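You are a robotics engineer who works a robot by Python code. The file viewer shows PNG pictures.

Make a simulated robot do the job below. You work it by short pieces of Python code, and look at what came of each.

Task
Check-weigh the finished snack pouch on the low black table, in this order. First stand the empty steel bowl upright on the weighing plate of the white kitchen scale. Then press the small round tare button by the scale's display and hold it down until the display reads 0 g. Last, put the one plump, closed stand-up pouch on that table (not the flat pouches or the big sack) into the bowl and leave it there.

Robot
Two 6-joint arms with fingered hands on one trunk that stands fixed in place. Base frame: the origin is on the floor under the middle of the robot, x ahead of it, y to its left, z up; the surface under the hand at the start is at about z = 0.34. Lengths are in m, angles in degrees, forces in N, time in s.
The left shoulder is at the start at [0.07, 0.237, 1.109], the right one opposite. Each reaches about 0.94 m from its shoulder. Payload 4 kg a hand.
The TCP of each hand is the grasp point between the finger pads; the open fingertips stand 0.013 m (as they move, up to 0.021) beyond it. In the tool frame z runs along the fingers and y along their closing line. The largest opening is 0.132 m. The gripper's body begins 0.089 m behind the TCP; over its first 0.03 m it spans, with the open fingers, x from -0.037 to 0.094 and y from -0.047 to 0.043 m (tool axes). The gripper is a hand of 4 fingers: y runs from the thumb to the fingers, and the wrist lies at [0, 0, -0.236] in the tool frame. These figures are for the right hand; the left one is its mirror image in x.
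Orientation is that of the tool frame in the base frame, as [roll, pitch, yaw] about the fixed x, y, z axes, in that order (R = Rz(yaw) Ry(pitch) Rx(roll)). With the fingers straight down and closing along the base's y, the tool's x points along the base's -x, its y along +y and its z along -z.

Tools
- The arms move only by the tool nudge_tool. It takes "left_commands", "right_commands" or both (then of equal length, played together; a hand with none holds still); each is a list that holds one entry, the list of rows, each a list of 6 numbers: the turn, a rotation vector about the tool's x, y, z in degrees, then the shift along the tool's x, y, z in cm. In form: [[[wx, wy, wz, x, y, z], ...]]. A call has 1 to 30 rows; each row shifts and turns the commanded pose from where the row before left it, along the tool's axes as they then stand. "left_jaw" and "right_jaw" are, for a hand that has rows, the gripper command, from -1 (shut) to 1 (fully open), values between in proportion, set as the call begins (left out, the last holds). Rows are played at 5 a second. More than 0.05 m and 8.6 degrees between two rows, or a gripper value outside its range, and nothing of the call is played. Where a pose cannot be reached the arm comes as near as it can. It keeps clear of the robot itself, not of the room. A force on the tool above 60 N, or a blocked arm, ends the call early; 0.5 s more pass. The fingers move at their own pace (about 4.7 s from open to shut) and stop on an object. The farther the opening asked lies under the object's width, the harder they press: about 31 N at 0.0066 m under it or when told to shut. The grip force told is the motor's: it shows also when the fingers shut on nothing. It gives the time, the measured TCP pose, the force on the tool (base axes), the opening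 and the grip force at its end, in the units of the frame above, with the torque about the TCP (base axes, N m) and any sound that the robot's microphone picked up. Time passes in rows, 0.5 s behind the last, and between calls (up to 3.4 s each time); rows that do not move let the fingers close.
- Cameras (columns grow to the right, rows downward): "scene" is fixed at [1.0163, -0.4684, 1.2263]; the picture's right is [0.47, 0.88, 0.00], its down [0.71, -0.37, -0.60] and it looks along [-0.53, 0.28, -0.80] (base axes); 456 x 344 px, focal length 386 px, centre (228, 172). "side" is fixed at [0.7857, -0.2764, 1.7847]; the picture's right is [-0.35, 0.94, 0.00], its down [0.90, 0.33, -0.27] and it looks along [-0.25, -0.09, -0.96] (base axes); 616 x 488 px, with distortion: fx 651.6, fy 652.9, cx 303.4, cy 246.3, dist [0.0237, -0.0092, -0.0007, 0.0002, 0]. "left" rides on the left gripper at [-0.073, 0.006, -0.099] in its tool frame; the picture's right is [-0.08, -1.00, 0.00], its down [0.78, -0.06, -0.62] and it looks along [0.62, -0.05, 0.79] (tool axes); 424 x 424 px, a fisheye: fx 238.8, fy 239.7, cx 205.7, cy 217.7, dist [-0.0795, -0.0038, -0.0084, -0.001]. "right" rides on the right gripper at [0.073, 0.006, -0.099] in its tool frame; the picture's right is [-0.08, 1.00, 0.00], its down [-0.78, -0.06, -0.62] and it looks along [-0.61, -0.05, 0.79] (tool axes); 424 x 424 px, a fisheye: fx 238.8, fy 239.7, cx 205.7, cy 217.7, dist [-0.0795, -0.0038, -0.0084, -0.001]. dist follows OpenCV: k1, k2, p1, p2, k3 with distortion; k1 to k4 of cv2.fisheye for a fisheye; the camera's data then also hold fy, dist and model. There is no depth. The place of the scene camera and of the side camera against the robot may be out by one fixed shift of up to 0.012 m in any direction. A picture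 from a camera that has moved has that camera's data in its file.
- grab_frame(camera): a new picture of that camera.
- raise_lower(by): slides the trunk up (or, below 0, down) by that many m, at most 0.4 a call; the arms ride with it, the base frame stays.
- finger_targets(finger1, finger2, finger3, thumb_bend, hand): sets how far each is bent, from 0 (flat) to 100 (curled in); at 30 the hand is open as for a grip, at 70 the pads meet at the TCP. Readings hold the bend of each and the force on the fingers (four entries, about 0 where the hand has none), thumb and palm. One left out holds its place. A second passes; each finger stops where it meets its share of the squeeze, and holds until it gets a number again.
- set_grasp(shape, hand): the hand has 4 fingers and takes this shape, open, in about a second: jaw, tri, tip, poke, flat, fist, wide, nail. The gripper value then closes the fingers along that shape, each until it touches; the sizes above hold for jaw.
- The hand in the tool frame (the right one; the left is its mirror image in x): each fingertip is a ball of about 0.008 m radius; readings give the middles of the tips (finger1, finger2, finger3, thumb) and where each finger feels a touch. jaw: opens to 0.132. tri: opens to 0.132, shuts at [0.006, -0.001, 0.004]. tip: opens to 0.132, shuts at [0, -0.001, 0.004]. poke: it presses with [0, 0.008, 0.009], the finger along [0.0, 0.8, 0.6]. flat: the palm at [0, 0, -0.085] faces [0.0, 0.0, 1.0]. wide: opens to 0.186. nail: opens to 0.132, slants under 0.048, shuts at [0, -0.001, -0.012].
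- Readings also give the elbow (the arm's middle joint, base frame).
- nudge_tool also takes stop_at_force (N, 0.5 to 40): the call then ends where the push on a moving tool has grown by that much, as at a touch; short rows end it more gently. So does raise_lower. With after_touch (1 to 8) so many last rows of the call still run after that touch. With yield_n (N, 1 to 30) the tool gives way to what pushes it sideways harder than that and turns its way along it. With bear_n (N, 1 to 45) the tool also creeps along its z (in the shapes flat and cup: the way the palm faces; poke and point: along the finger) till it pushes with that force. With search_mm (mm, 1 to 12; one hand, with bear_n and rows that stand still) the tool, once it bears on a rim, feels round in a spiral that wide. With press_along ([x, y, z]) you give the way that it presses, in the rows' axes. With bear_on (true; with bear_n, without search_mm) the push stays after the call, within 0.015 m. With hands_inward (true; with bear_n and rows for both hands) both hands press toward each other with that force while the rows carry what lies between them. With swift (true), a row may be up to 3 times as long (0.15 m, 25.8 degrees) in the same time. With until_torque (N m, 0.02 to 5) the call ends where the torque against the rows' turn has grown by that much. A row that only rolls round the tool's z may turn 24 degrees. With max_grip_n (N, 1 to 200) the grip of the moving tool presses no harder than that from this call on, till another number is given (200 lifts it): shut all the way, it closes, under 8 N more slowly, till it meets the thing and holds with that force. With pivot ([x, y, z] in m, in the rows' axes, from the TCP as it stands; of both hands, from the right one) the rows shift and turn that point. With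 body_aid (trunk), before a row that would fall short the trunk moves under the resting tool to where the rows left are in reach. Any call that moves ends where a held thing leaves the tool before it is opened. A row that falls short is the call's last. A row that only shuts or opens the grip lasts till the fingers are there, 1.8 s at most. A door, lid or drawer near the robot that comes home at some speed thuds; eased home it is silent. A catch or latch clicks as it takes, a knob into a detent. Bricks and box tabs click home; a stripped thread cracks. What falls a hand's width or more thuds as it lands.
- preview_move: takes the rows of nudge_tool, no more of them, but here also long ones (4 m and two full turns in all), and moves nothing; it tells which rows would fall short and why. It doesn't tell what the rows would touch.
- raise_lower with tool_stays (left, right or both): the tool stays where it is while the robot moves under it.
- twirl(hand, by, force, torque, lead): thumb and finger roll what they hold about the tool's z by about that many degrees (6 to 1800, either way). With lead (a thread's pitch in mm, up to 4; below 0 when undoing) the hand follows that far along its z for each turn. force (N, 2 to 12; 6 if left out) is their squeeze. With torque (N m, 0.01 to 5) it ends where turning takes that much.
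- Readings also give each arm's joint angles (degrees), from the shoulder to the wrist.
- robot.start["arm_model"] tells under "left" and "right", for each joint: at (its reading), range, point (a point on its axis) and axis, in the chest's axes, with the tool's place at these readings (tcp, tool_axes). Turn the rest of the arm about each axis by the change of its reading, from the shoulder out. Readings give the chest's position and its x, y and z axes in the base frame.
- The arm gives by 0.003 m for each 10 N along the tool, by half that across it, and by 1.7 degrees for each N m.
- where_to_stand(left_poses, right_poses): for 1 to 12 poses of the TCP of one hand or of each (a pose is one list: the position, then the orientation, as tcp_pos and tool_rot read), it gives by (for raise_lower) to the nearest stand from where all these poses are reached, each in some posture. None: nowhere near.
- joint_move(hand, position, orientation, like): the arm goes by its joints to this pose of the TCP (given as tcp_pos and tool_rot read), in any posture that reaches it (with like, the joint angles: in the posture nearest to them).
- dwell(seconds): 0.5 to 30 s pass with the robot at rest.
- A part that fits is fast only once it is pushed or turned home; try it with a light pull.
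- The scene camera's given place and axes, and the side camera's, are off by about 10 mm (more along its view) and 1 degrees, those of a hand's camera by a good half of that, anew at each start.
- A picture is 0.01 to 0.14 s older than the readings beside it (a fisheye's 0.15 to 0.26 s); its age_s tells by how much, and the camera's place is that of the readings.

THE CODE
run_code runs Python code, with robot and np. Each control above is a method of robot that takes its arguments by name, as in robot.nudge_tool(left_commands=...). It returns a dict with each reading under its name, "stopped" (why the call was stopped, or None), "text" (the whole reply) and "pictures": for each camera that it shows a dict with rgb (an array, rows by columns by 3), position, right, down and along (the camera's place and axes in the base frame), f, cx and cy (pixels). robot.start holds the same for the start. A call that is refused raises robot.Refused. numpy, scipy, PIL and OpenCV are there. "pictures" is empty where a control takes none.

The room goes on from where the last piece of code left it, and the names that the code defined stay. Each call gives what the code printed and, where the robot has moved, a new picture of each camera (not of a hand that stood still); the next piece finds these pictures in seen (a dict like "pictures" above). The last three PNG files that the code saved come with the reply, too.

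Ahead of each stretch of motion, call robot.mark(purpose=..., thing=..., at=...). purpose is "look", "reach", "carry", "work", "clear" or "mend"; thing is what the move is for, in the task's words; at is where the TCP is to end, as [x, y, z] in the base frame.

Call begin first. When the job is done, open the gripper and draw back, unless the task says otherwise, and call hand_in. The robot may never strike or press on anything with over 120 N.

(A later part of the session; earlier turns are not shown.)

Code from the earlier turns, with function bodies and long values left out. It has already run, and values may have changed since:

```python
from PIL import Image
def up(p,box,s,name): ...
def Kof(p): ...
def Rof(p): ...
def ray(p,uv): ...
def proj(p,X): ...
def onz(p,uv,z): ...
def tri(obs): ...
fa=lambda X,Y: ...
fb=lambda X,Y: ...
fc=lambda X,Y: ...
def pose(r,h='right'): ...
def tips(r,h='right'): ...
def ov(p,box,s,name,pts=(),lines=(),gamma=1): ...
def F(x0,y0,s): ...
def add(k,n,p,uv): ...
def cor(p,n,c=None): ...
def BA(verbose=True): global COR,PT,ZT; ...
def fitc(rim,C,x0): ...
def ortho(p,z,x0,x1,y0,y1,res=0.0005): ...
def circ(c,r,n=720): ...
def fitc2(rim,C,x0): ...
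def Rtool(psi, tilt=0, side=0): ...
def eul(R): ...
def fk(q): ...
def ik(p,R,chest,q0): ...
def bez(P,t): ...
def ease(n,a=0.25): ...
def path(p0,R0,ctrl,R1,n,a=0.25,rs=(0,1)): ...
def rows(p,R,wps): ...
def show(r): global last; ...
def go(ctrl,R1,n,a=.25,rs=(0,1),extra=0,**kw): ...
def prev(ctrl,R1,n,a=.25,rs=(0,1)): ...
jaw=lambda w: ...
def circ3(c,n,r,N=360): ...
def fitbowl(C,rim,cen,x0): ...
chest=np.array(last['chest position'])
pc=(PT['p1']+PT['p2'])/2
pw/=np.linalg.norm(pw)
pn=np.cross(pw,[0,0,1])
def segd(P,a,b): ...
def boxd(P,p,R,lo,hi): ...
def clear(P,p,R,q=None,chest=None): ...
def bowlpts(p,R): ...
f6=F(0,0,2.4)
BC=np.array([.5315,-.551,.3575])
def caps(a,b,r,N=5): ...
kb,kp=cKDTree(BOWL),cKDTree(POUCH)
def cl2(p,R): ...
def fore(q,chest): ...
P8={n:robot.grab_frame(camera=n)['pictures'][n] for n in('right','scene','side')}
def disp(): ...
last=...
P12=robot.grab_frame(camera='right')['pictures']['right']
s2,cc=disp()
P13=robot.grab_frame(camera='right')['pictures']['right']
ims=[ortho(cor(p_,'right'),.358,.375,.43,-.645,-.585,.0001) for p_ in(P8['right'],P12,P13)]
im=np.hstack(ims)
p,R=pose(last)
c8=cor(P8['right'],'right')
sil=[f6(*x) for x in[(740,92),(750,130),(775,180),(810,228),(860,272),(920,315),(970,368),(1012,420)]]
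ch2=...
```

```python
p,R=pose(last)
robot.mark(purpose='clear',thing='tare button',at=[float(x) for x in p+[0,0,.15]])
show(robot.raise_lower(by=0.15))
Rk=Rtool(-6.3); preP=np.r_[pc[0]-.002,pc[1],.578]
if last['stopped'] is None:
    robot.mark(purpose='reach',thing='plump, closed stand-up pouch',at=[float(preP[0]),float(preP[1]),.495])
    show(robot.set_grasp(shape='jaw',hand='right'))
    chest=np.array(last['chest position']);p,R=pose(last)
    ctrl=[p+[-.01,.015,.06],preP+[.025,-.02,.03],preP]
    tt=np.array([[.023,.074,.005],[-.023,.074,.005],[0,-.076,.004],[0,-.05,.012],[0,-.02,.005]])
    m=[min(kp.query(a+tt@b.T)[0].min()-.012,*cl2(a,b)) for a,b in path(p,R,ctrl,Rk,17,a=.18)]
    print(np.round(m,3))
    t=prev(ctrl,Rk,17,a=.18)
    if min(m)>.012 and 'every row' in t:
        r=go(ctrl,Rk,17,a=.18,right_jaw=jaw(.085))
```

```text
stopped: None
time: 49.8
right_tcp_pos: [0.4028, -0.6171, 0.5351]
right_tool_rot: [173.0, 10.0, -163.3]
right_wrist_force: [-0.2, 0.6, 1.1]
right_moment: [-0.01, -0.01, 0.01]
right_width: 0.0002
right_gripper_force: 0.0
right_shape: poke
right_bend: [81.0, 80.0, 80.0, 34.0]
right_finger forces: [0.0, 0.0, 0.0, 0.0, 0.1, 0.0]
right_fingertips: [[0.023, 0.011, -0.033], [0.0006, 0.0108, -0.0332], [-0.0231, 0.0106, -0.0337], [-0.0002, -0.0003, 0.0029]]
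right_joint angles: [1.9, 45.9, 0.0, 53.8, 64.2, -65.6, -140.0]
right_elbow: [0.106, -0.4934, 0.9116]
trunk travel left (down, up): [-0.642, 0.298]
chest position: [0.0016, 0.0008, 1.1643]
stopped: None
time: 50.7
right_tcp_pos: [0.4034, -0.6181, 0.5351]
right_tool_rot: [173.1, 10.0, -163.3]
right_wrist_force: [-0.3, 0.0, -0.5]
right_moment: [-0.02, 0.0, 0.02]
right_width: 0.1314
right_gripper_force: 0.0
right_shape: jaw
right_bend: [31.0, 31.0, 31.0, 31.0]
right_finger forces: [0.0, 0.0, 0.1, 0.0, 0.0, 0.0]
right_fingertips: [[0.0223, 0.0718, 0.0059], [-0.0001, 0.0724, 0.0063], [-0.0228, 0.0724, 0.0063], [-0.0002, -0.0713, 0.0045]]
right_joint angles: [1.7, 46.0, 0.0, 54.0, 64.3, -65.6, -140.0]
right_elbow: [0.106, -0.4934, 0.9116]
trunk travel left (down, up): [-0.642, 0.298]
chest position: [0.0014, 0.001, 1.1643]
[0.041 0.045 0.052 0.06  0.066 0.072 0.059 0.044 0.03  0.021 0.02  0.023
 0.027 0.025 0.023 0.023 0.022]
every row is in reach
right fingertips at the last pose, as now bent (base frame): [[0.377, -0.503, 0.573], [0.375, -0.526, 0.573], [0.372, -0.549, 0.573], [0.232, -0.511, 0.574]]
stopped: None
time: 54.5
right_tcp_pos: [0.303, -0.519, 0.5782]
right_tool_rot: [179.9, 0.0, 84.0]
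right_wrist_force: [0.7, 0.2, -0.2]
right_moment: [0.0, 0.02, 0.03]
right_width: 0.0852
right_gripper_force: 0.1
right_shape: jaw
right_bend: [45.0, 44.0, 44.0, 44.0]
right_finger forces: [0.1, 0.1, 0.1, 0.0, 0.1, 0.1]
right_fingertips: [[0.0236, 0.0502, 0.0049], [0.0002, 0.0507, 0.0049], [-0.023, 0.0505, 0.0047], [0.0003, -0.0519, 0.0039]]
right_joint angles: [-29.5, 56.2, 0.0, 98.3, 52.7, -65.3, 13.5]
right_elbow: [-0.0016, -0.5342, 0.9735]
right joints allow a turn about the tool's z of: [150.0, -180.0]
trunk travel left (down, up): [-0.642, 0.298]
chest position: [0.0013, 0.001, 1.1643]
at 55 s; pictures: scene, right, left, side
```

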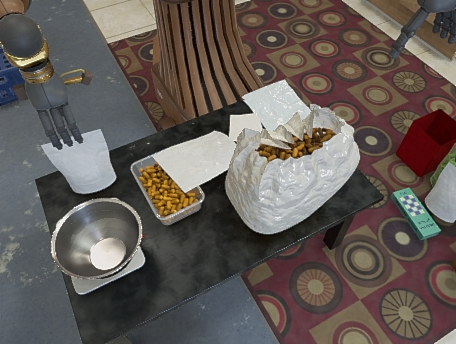

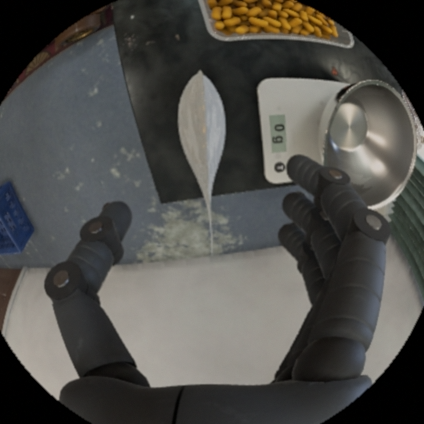

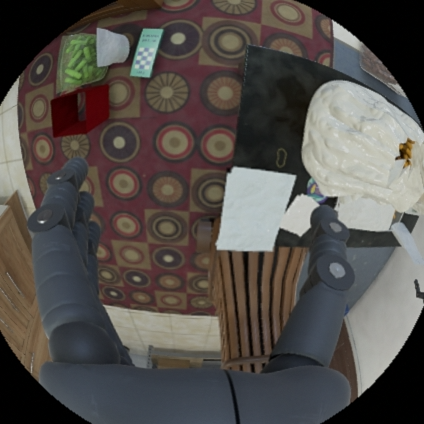

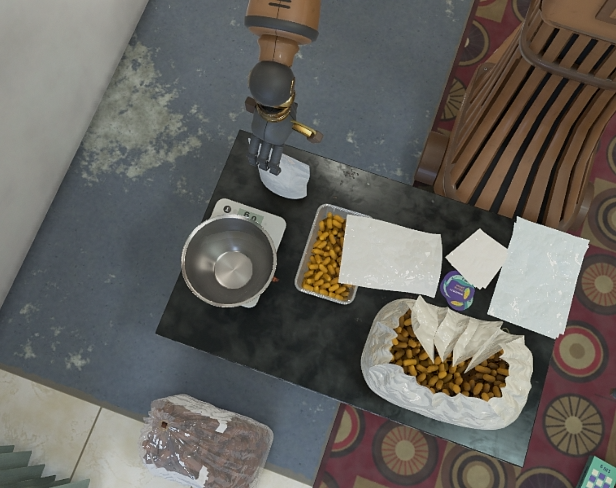

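```python
P14=robot.grab_frame(camera='right')['pictures']['right'];c=cor(P14,'right')
L=[]
for h in(0,.05,.1,.13,.16,.18): L.append(np.array([np.r_[pc[:2],.3385+h]+pn*s for s in np.linspace(-.03,.03,7)]))
ov(c,(140,55,300,270),5,'a.png',pts=np.r_[np.concatenate(L),[PT['p1'],PT['p2']]])
g=c['rgb'].mean(2)
from scipy.ndimage import map_coordinates
for h in np.arange(0,.205,.015):
    s=np.linspace(-.05,.05,401);uv=proj(c,np.r_[pc[:2],.3385+h]+np.outer(s,pn));v=map_coordinates(g,uv[:,::-1].T,order=1)>105
    i=j=198
    while i>0 and v[i]:i-=1
    while j<400 and v[j]:j+=1
    print(round(h,3),round(s[i],4),round(s[j],4))
```

```text
0.0 -0.0415 0.0247
0.015 -0.04 0.0242
0.03 -0.0385 0.0237
0.045 -0.037 0.023
0.06 -0.0353 0.022
0.075 -0.0335 0.0208
0.09 -0.0315 0.0198
0.105 -0.0295 0.0185
0.12 -0.0273 0.017
0.135 -0.0248 0.0152
0.15 -0.0218 0.0132
0.165 -0.0185 0.011
0.18 -0.015 0.0082
0.195 -0.0113 0.0052
at 55 s; pictures: a.png
```

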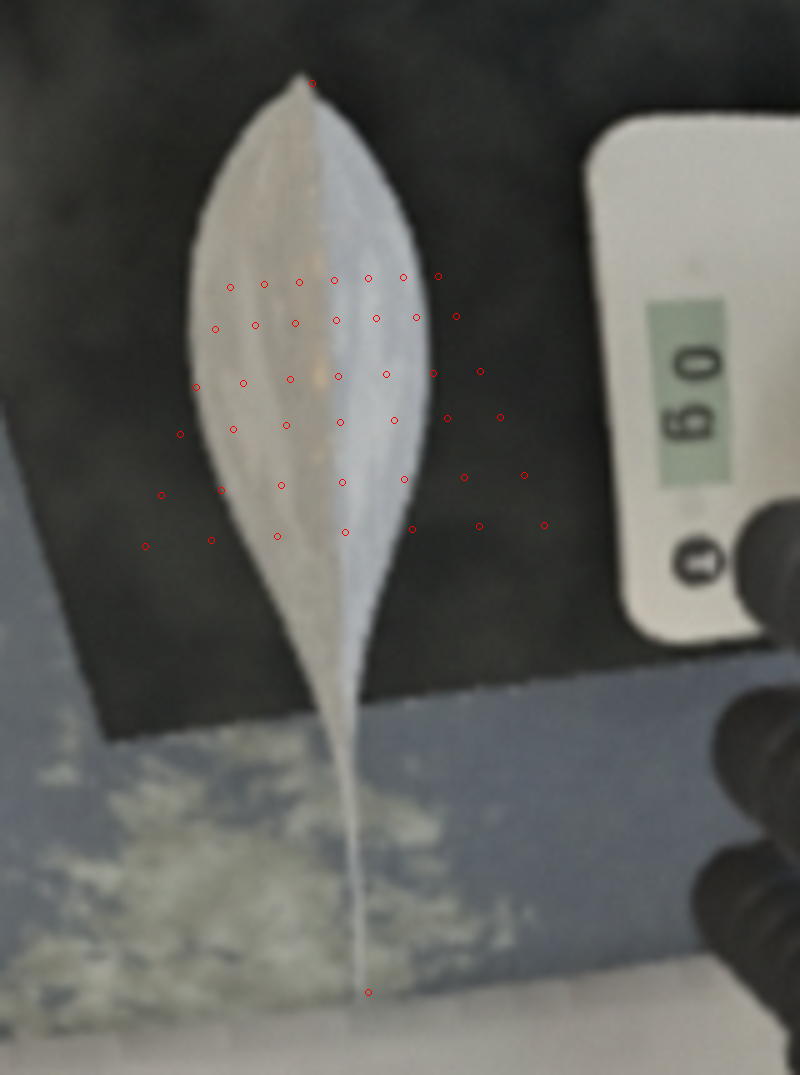

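```python
GP=np.r_[pc[:2],.484]-pn*.0035
robot.mark(purpose='reach',thing='plump, closed stand-up pouch',at=[float(x) for x in GP])
r=go([GP],Rk,6,right_jaw=jaw(.06))
if r['stopped'] is None:
    show(robot.nudge_tool(right_commands=[[[0.]*6]],right_jaw=-1,max_grip_n=12))
```

```text
stopped: None
time: 56.0
right_tcp_pos: [0.3025, -0.5185, 0.4855]
right_tool_rot: [-180.0, -0.1, 83.7]
right_wrist_force: [0.1, 0.4, 0.1]
right_moment: [0.03, -0.02, 0.0]
right_width: 0.0592
right_gripper_force: 0.1
right_shape: jaw
right_bend: [52.0, 52.0, 52.0, 52.0]
right_finger forces: [0.0, 0.0, 0.0, 0.0, 0.0, 0.0]
right_fingertips: [[0.0238, 0.0381, 0.0046], [-0.0002, 0.0373, 0.0051], [-0.0231, 0.038, 0.005], [0.0007, -0.0391, 0.004]]
right_joint angles: [-18.8, 39.3, 0.0, 80.6, 42.0, -64.1, -0.4]
right_elbow: [0.0094, -0.4636, 0.8841]
right joints allow a turn about the tool's z of: [170.0, -170.0]
trunk travel left (down, up): [-0.642, 0.298]
chest position: [0.0014, 0.001, 1.1643]
stopped: None
time: 59.2
right_tcp_pos: [0.3024, -0.5186, 0.486]
right_tool_rot: [-179.8, -0.2, 83.6]
right_wrist_force: [0.0, -0.3, 0.1]
right_mean force: [0.01, -0.04, -0.03]
right_moment: [0.03, -0.01, 0.05]
right_width: 0.0001
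right_gripper_force: 11.7
right_shape: jaw
right_bend: [74.0, 66.0, 74.0, 70.0]
right_finger forces: [0.0, 0.1, 0.0, 0.1, 0.0, 0.1]
right_fingertips: [[0.0232, -0.0024, 0.003], [0.0003, 0.0116, 0.0083], [-0.0236, -0.0034, 0.0034], [-0.0002, -0.0046, 0.003]]
right_joint angles: [-18.9, 39.3, 0.0, 80.7, 42.0, -64.1, -0.2]
right_elbow: [0.0094, -0.4636, 0.8841]
right joints allow a turn about the tool's z of: [170.0, -170.0]
trunk travel left (down, up): [-0.642, 0.298]
chest position: [0.0013, 0.001, 1.1643]
at 60 s; pictures: scene, right, side
```

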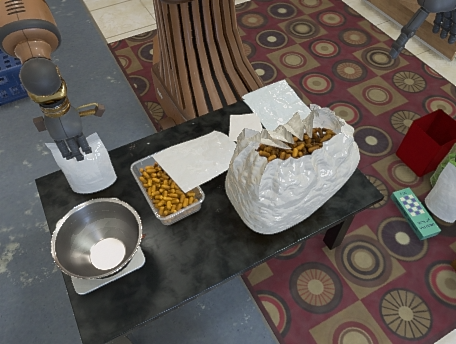

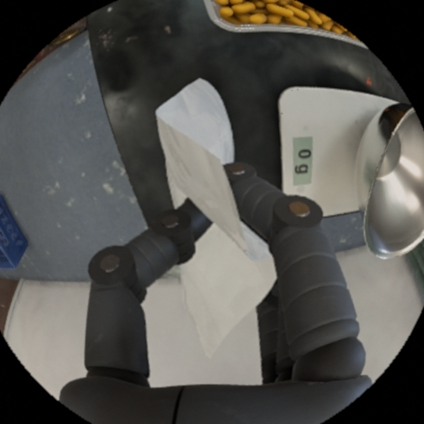

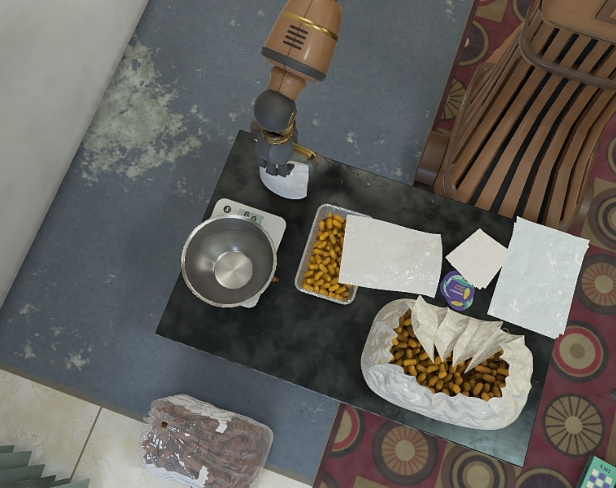

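```python
P15=dict(seen)
robot.mark(purpose='carry',thing='plump, closed stand-up pouch',at=[float(BC[0]),float(BC[1]),.52])
p,R=pose(last)
r=go([p+[0,0,.05]],Rk,6,a=.35,extra=2)
P16={n:robot.grab_frame(camera=n)['pictures'][n] for n in('right','scene','side')}
Image.fromarray(np.hstack([np.array(ov(x['scene'],(20,70,140,210),6,None)) for x in(P15,P16)])).save('a.png')
Image.fromarray(np.hstack([np.array(ov(x['right'],(110,50,330,380),3,None)) for x in(P15,P16)])).save('b.png')
```

```text
stopped: None
time: 61.9
right_tcp_pos: [0.3017, -0.5182, 0.5347]
right_tool_rot: [-179.8, -0.1, 83.6]
right_wrist_force: [-0.4, -0.5, -0.3]
right_mean force: [-0.18, 0.13, -0.82]
right_moment: [-0.01, -0.02, 0.02]
right_width: 0.0001
right_gripper_force: 12.0
right_shape: jaw
right_bend: [75.0, 66.0, 74.0, 71.0]
right_finger forces: [0.1, 0.1, 0.0, 0.0, 0.0, 0.0]
right_fingertips: [[0.0226, -0.0049, 0.0027], [-0.0001, 0.0133, 0.0081], [-0.023, -0.0027, 0.0026], [0.0001, -0.0021, 0.0015]]
right_joint angles: [-24.3, 46.9, 0.0, 90.7, 46.8, -66.3, 6.9]
right_elbow: [-0.0027, -0.5002, 0.9238]
right joints allow a turn about the tool's z of: [160.0, -180.0]
trunk travel left (down, up): [-0.642, 0.298]
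chest position: [0.0013, 0.0009, 1.1643]
at 63 s; pictures: scene, right, side, a.png, b.png
```

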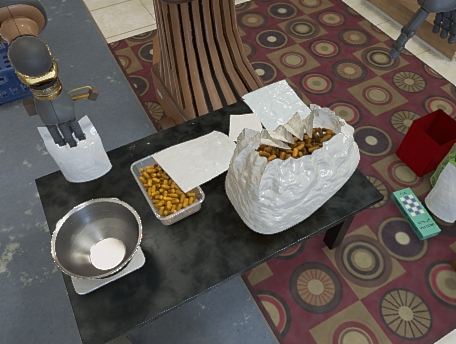

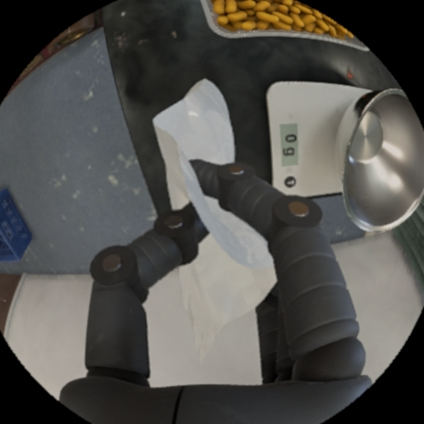

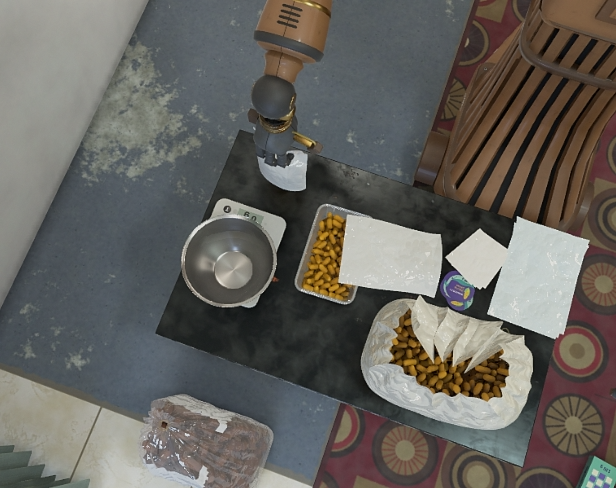

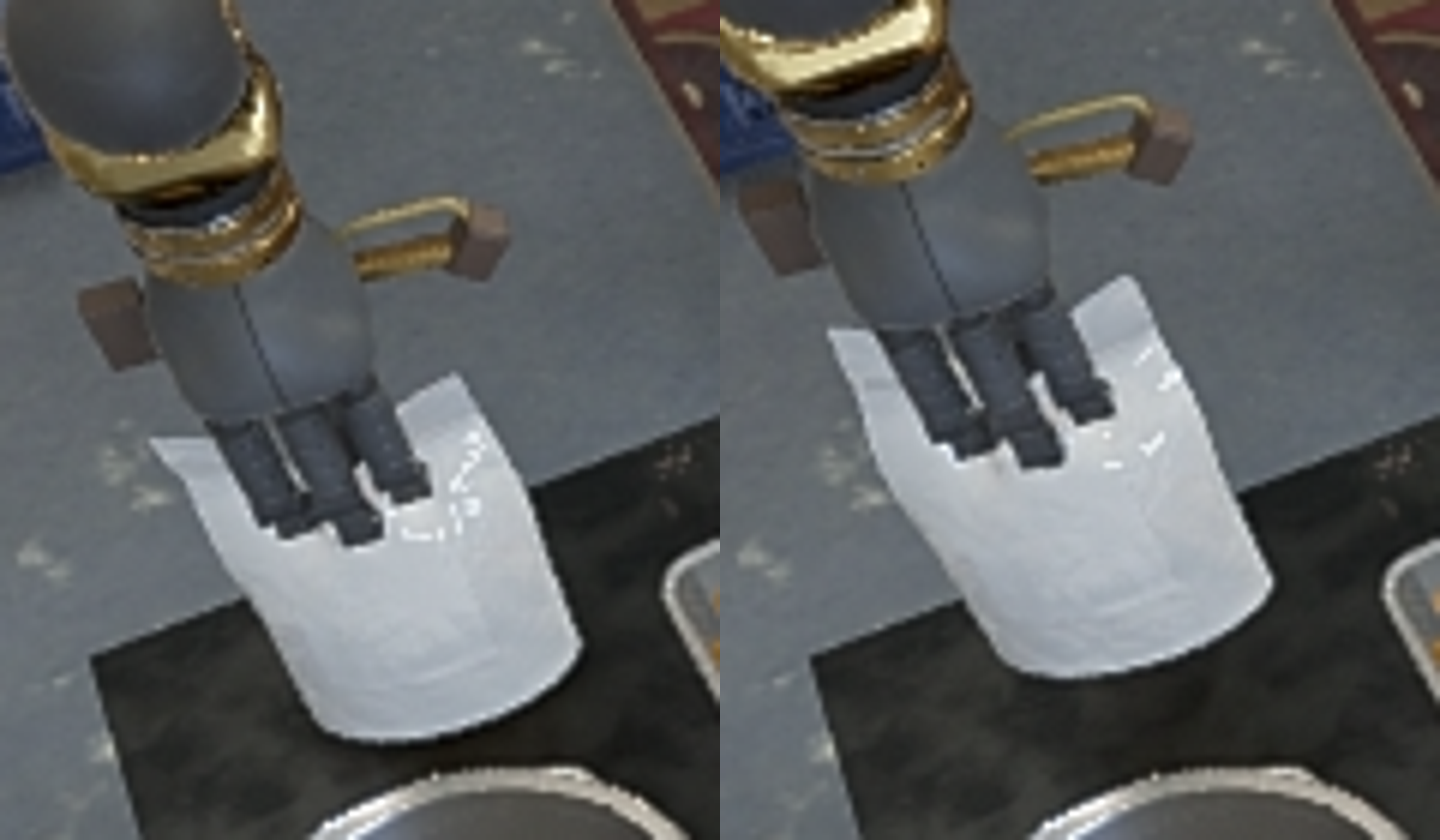

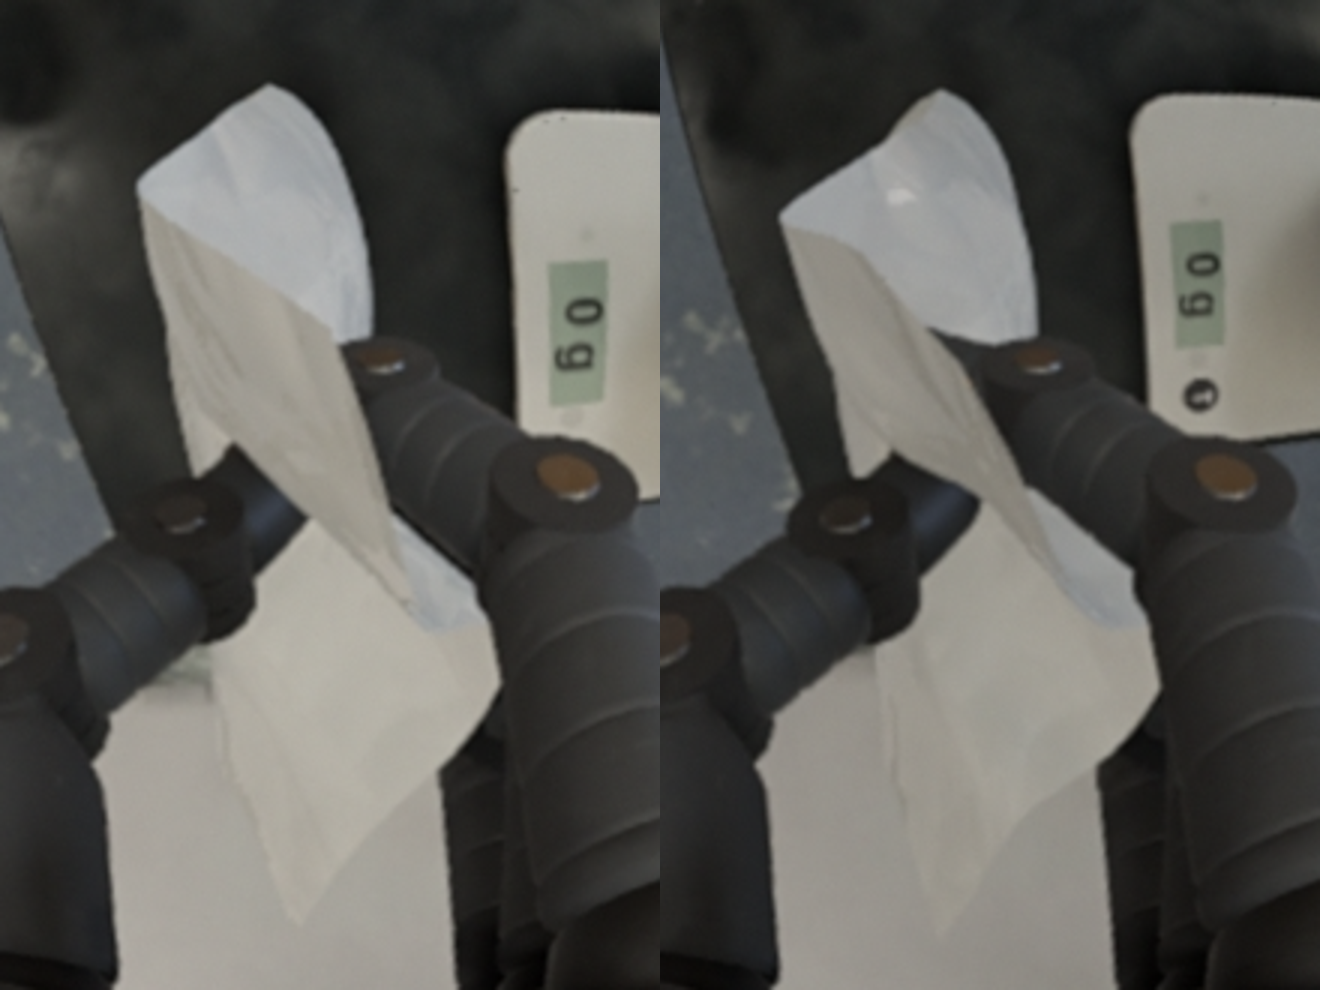

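```python
C16={n:cor(P16[n],n) for n in P16}
X,e=tri([(C16['scene'],(112,166.2)),(C16['right'],(202.8,79.5)),(C16['side'],(306,189))]);p,R=pose(last);print(X,e,R.T@(X-p))
print(onz(C16['scene'],[F(20,70,6)(x-720,y) for x,y in[(1005,660),(1060,678),(1150,670),(1230,632),(1275,585)]],X[2]-.003))
foot_t=np.array([[.063*np.cos(t),.03*np.sin(t)-.003,.152] for t in np.linspace(0,2*np.pi,25)])
Ro=Rtool(-25,10)
over=np.array([BC[0]-.012,BC[1]+.006,.575])
ctrl=[p+[0,0,.11],np.array([.39,-.525,.665]),over+[0,0,.085],over]
q=last['right_joint angles']
for a,b in path(p,R,ctrl,Ro,17,a=.3,rs=(.1,.9)):
    q,e=ik(a,b,chest,q); ps=np.degrees(np.arctan2(b[1,1],b[0,1]))
    print(a,round(kb.query(a+foot_t@b.T)[0].min(),3),round(kb.query(a+foot_t@Rtool(ps).T)[0].min(),3),q,e)
prev(ctrl,Ro,17,a=.3,rs=(.1,.9))
```

```text
[ 0.3091 -0.4586  0.3932] [array([-0.2,  0.1]), array([-0.3, -1.7]), array([-0.5, -0.3])] [0.0598 0.0012 0.1416]
[[ 0.2917 -0.5782  0.3902]
 [ 0.3132 -0.5591  0.3902]
 [ 0.3282 -0.5226  0.3902]
 [ 0.325  -0.4848  0.3902]
 [ 0.3092 -0.4586  0.3902]]
[ 0.3017 -0.5182  0.5374] 0.12 0.12 [-25.3  48.5   0.   92.   48.  -66.2   8. ] 0.0
[ 0.302  -0.5182  0.5453] 0.117 0.117 [-26.1  50.    0.   93.3  48.9 -66.3   9.1] 0.0
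[ 0.3034 -0.5183  0.5585] 0.111 0.11 [-27.3  52.5   0.   95.5  50.6 -66.3  11.1] 0.0
[ 0.3077 -0.5187  0.5765] 0.1 0.101 [-28.9  56.2   0.   98.2  52.8 -65.6  14.6] 0.0
[ 0.3178 -0.5196  0.5981] 0.085 0.088 [-30.2  60.6   0.  100.9  55.3 -64.5  19.5] 0.0
[ 0.3355 -0.5214  0.6183] 0.068 0.073 [-29.2  63.4   0.  102.2  57.  -64.9  23.1] 0.0
[ 0.3581 -0.5239  0.6327] 0.051 0.057 [-25.3  62.8   0.  101.8  56.8 -67.6  24.5] 0.0
[ 0.3835 -0.5268  0.6416] 0.043 0.045 [-19.7  59.7   0.   99.9  55.  -71.7  24.2] 0.0
[ 0.41   -0.53    0.6455] 0.045 0.043 [-13.5  55.5   0.   97.   51.9 -75.7  23. ] 0.0
[ 0.4368 -0.5334  0.645 ] 0.041 0.043 [ -7.5  51.    0.   93.2  48.  -78.6  21.5] 0.0
[ 0.4631 -0.5369  0.64  ] 0.035 0.037 [ -1.8  46.6   0.   88.6  43.8 -80.1  19.8] 0.0
[ 0.4877 -0.5403  0.6293] 0.032 0.027 [  3.2  42.4   0.   83.1  39.5 -79.9  18.2] 0.0
[ 0.5058 -0.5429  0.6141] 0.029 0.021 [  6.8  39.1   0.   77.8  36.  -78.2  17. ] 0.0
[ 0.5152 -0.5444  0.5983] 0.028 0.025 [  9.1  36.9   0.   73.4  33.8 -76.1  15.5] 0.0
[ 0.5187 -0.5449  0.5856] 0.03 0.028 [ 10.3  35.5   0.   70.3  32.6 -74.5  14.1] 0.0
[ 0.5195 -0.545   0.5777] 0.028 0.026 [ 10.8  34.8   0.   68.7  32.  -73.5  13.4] 0.0
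[ 0.5195 -0.545   0.575 ] 0.027 0.025 [ 10.9  34.6   0.   68.2  31.9 -73.1  13.2] 0.0
every row is in reach
right fingertips at the last pose, as now bent (base frame): [[0.527, -0.522, 0.572], [0.533, -0.55, 0.57], [0.506, -0.563, 0.572], [0.518, -0.543, 0.573]]
at 68 s; pictures: scene, side
```

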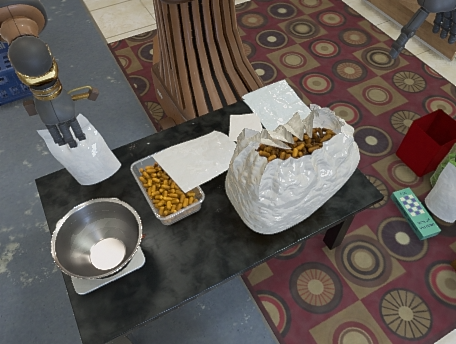

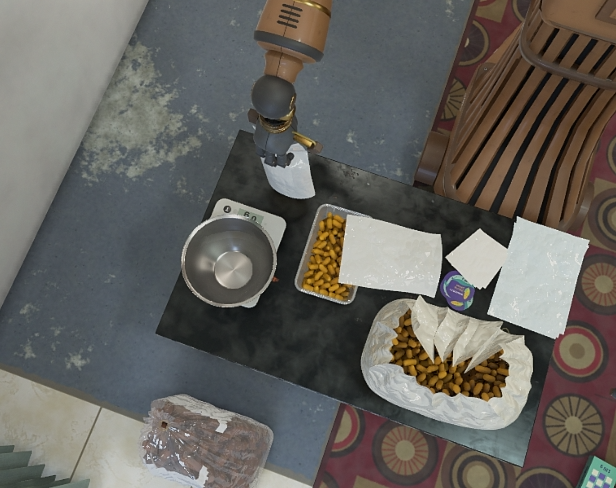

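```python
over=np.array([BC[0]-.014,BC[1]-.004,.56])
ctrl=[p+[0,0,.115],np.array([.39,-.53,.675]),over+[0,0,.125],over]
robot.mark(purpose='carry',thing='plump, closed stand-up pouch',at=[float(x) for x in over])
r=go(ctrl,Ro,18,a=.3,rs=(.1,.9))
P17=r['pictures'] if len(r['pictures'])>=3 else {n:robot.grab_frame(camera=n)['pictures'][n] for n in('right','scene','side')}
ov(P17['scene'],(20,150,160,300),6,'a.png');ov(P17['side'],(165,180,300,320),6,'b.png');ov(P17['right'],None,2,'c.png')
```

```text
stopped: None
time: 72.6
right_tcp_pos: [0.5185, -0.5543, 0.5598]
right_tool_rot: [169.7, 0.0, 65.2]
right_wrist_force: [-0.2, -0.2, 0.3]
right_moment: [-0.01, 0.02, -0.03]
right_width: 0.0001
right_gripper_force: 12.5
right_shape: jaw
right_bend: [75.0, 65.0, 75.0, 70.0]
right_finger forces: [0.1, 0.0, 0.0, 0.1, 0.0, 0.1]
right_fingertips: [[0.0226, -0.0049, 0.0027], [-0.0003, 0.0137, 0.0091], [-0.023, -0.0055, 0.0026], [0.0001, -0.0021, 0.0015]]
right_joint angles: [12.3, 33.6, 0.0, 63.1, 31.4, -69.6, 10.6]
right_elbow: [0.164, -0.4368, 0.8753]
right joints allow a turn about the tool's z of: [160.0, -180.0]
trunk travel left (down, up): [-0.642, 0.298]
chest position: [0.0014, 0.0009, 1.1643]
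at 74 s; pictures: scene, right, side, a.png, b.png, c.png
```

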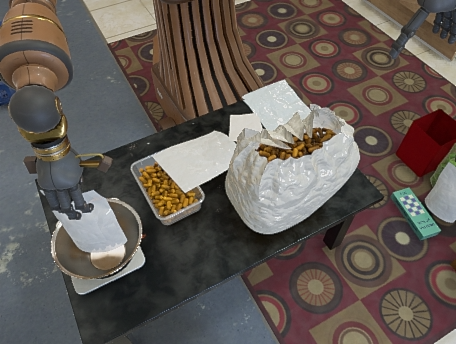

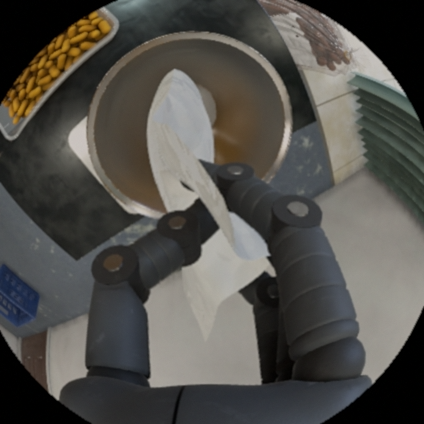

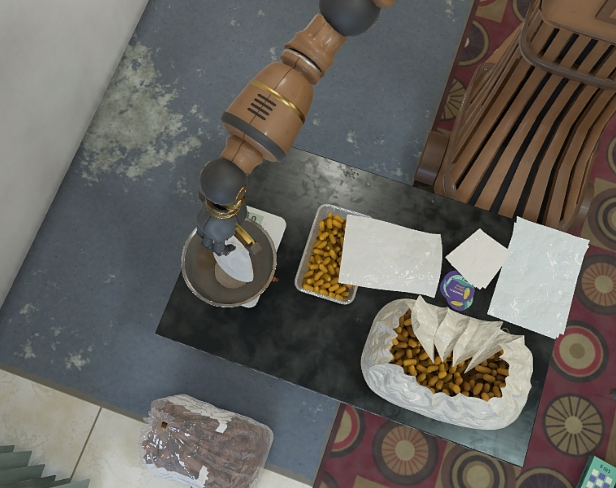

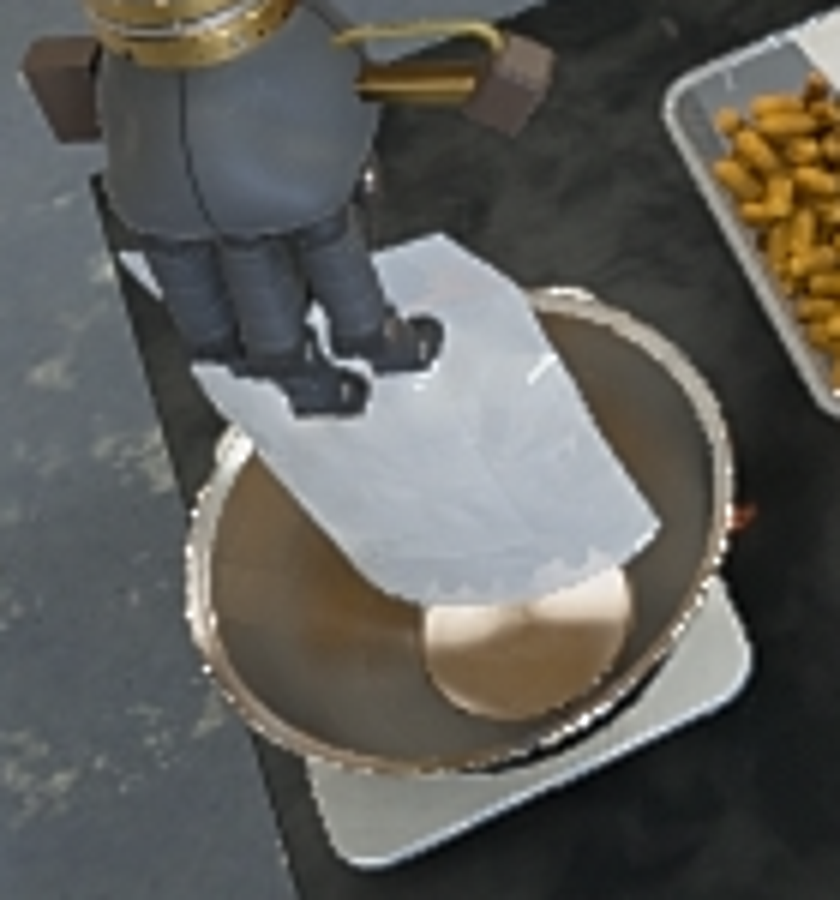

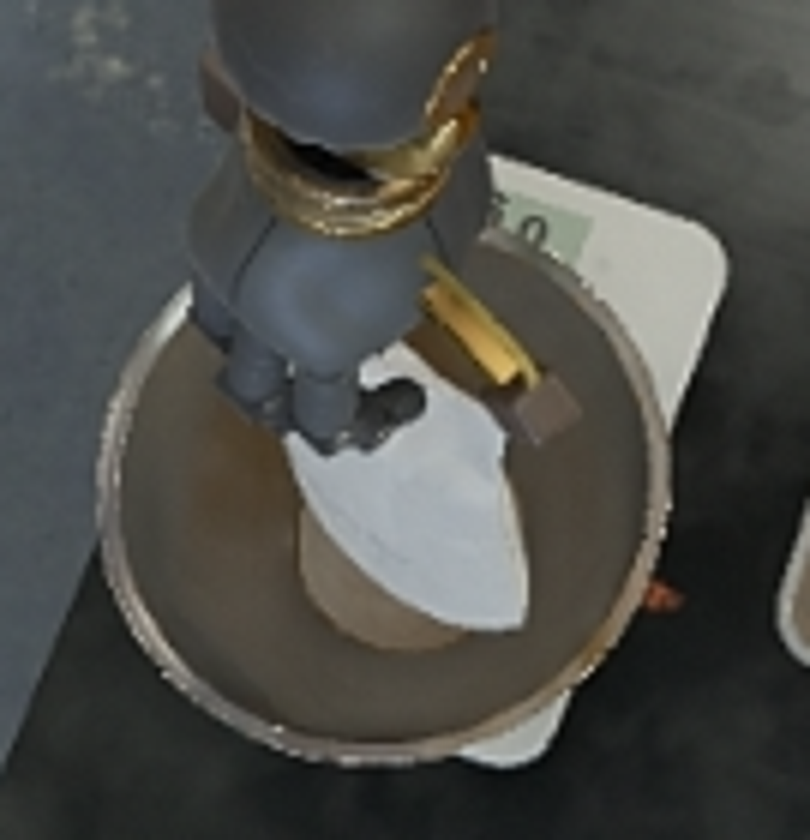

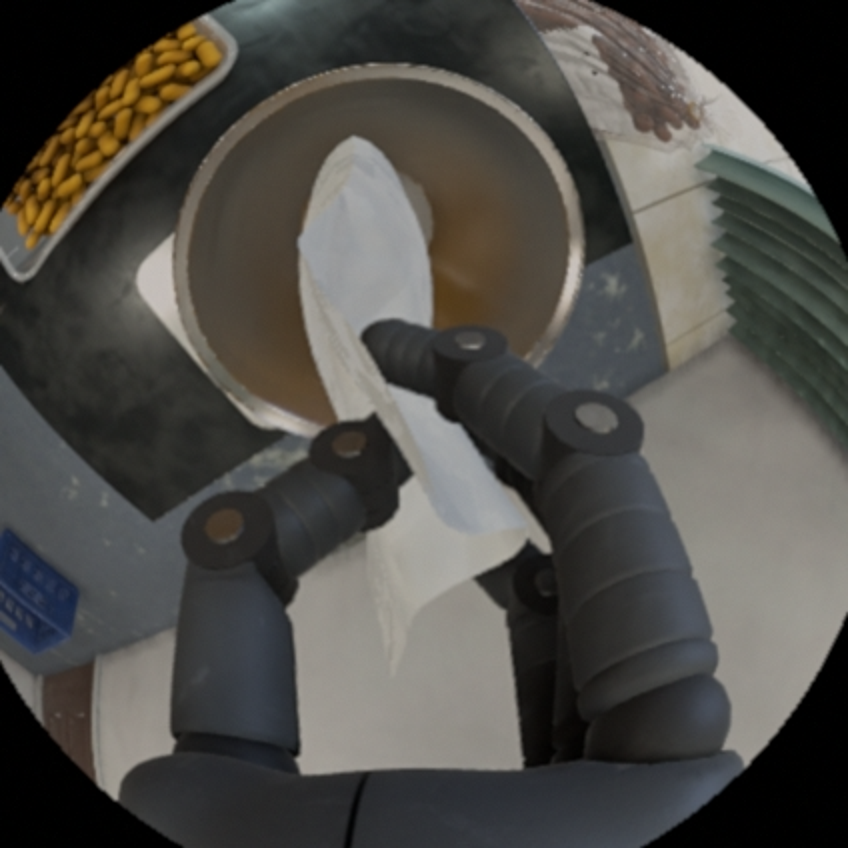

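```python
C17={n:cor(P17[n],n) for n in('right','scene','side')}
X,e=tri([(C17['scene'],(129.5,236.7)),(C17['right'],(177,68)),(C17['side'],(252,284))]);p,R=pose(last);print(X,e,R.T@(X-p))
uu=np.array([np.cos(np.radians(-25)),np.sin(np.radians(-25)),0]);ww=np.cross([0,0,1],uu)
lat=float(np.clip((X-p)@ww-.061,-.012,.012)); Lp=float(np.clip(p[2]-X[2]+.004,.145,.165)); print(lat,Lp)
Fo=BC+uu*.028+[0,0,.029]
wp=[]
e1=Fo+[0,0,Lp]-ww*lat
for s,sz,tl in[(.15,.05,11),(.5,.25,13),(.85,.6,15),(1,1,17)]:
    a=p+(e1-p)*s;a[2]=p[2]+(e1[2]-p[2])*sz;wp.append((a,Rtool(-25,tl)))
for s in ease(11,.3):
    th=np.radians(41*s);wp.append((Fo+(Lp-.004*min(1,3*s))*(np.array([0,0,np.cos(th)])-uu*np.sin(th))-ww*lat,Rtool(-25-2*s,17+19*s)))
print(wp[3][0],wp[-1][0])
robot.mark(purpose='carry',thing='plump, closed stand-up pouch',at=[float(x) for x in wp[-1][0]])
r=robot.nudge_tool(right_commands=[rows(p,R,wp)]);show(r)
P18={n:robot.grab_frame(camera=n)['pictures'][n] for n in('right','scene','side')}
C18={n:cor(P18[n],n) for n in P18};n=np.array([0,0,1.]);L=[circ3(BC+n*.0925,n,.1005)]
ov(C18['scene'],(20,150,160,300),6,'a.png',lines=L);ov(C18['side'],(165,180,300,320),6,'b.png',lines=L);ov(C18['right'],None,2,'c.png',lines=L)
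```

```text
[ 0.5548 -0.4893  0.4241] [array([-0.7,  1.1]), array([ 1.4, -3. ]), array([ 0.7, -1.9])] [ 0.0743 -0.0186  0.1345]
0.012 0.145
[ 0.5518 -0.5737  0.5315] [ 0.468  -0.5346  0.4929]
stopped: None
time: 78.1
right_tcp_pos: [0.4681, -0.5335, 0.4937]
right_tool_rot: [144.0, 0.0, 62.7]
right_wrist_force: [0.1, 0.4, 1.3]
right_moment: [-0.01, -0.02, 0.0]
right_width: 0.0001
right_gripper_force: 12.2
right_shape: jaw
right_bend: [75.0, 64.0, 75.0, 71.0]
right_finger forces: [0.1, 0.1, 0.1, 0.0, 0.0, 0.0]
right_fingertips: [[0.0226, -0.0049, 0.0027], [-0.0002, 0.0157, 0.0091], [-0.0233, -0.0058, 0.0024], [0.0002, 0.0005, 0.0009]]
right_joint angles: [-9.5, 28.7, 0.0, 73.3, 11.2, -33.2, 32.2]
right_elbow: [0.0482, -0.4092, 0.8435]
right joints allow a turn about the tool's z of: [140.0, -200.0]
trunk travel left (down, up): [-0.642, 0.298]
chest position: [0.0012, 0.0011, 1.1643]
at 80 s; pictures: scene, right, side, a.png, b.png, c.png
```

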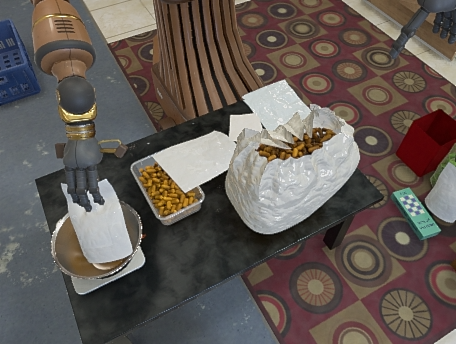

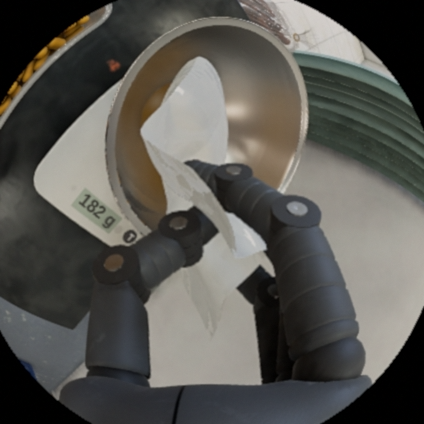

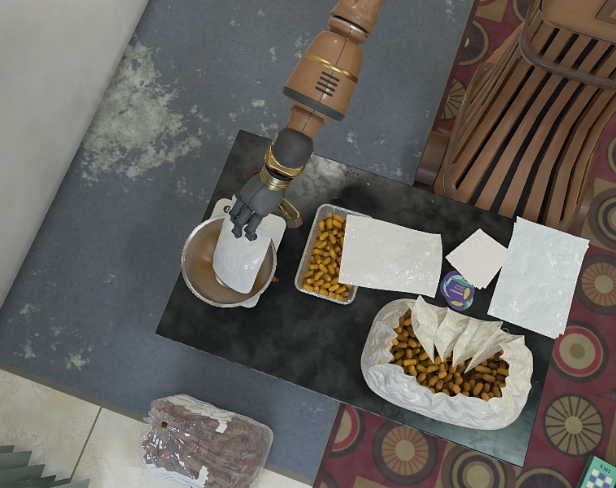

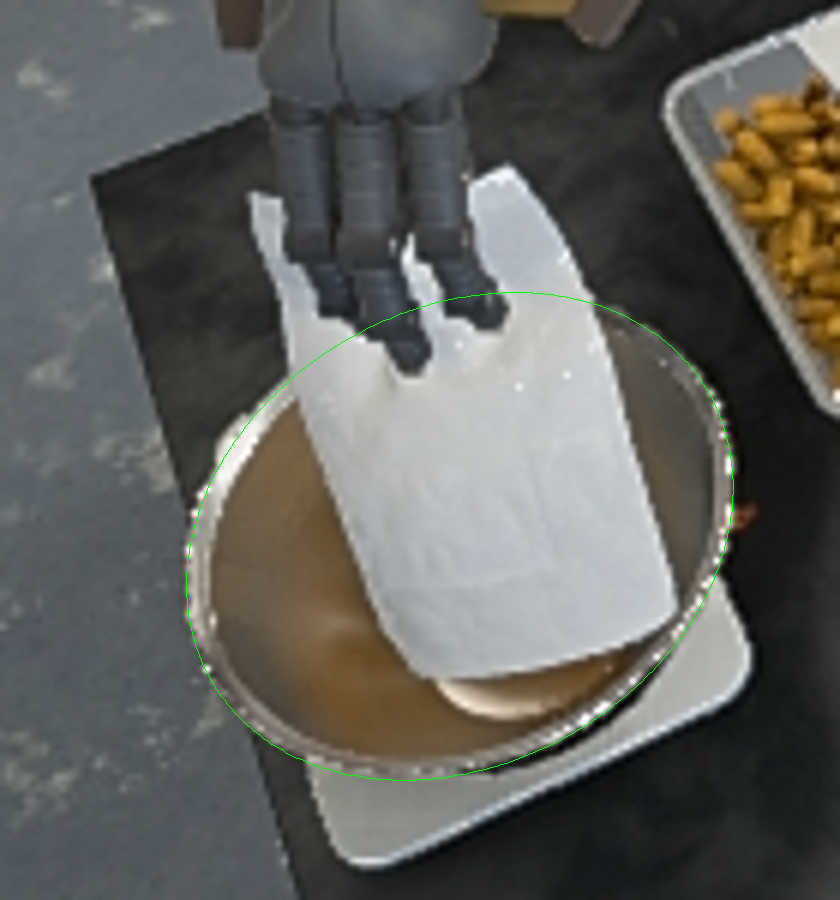

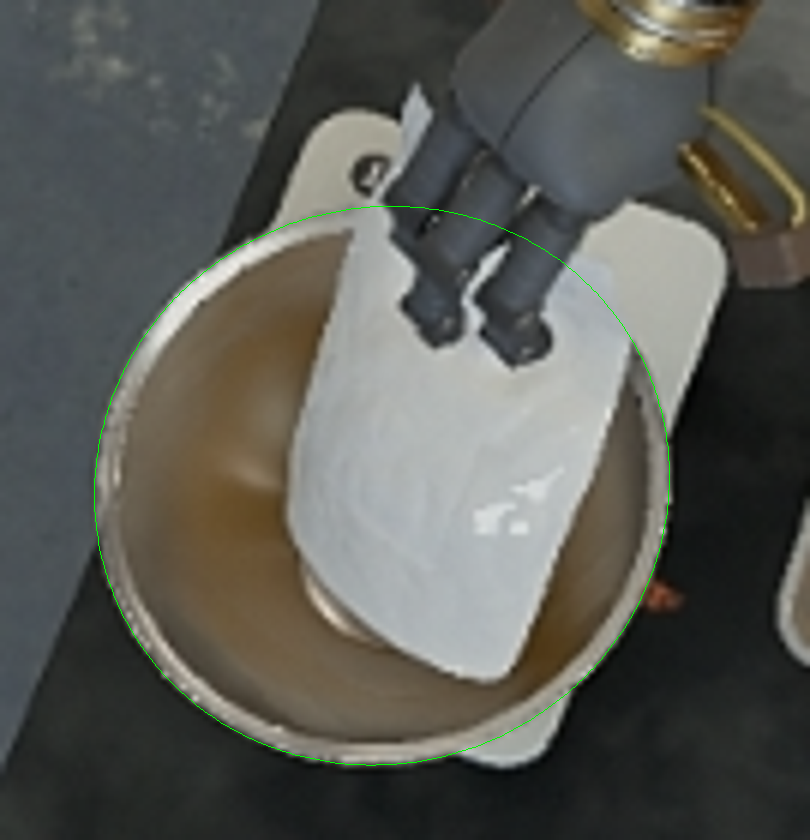

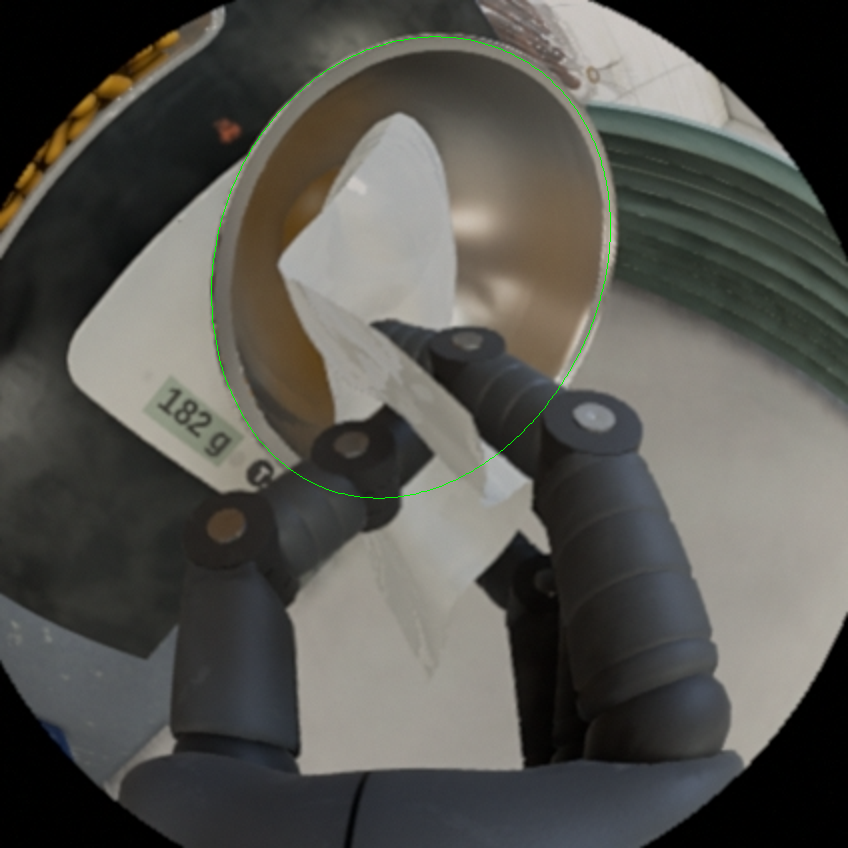

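```python
p,R=pose(last)
end=p-uu*.008+[0,0,.006]
robot.mark(purpose='clear',thing='plump, closed stand-up pouch',at=[float(x) for x in end])
wp=[(p,R)]*4+[(p+(end-p)*s,R) for s in ease(6)]
show(robot.nudge_tool(right_commands=[rows(p,R,wp)],right_jaw=jaw(.055)))
P19={n:robot.grab_frame(camera=n)['pictures'][n] for n in('right','scene','side')}
C19={n:cor(P19[n],n) for n in P19}
ov(C19['scene'],(20,150,160,300),6,'a.png',lines=L);ov(C19['side'],(165,180,300,320),6,'b.png',lines=L);ov(C19['right'],None,2,'c.png',lines=L)
```

```text
stopped: None
time: 83.4
right_tcp_pos: [0.4603, -0.5318, 0.5004]
right_tool_rot: [144.2, 0.1, 62.6]
right_wrist_force: [-0.5, 0.4, -0.7]
right_moment: [-0.02, -0.02, 0.01]
right_width: 0.0545
right_gripper_force: 0.0
right_shape: jaw
right_bend: [54.0, 53.0, 54.0, 53.0]
right_finger forces: [0.1, 0.1, 0.1, 0.1, 0.0, 0.0]
right_fingertips: [[0.0233, 0.0349, 0.0047], [0.0001, 0.0355, 0.0048], [-0.0232, 0.0348, 0.005], [0.0008, -0.0375, 0.0028]]
right_joint angles: [-11.3, 29.3, 0.0, 75.9, 10.7, -34.1, 33.7]
right_elbow: [0.0373, -0.4124, 0.8479]
right joints allow a turn about the tool's z of: [130.0, -200.0]
trunk travel left (down, up): [-0.642, 0.298]
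chest position: [0.0012, 0.001, 1.1643]
at 85 s; pictures: scene, right, side, a.png, b.png, c.png
```

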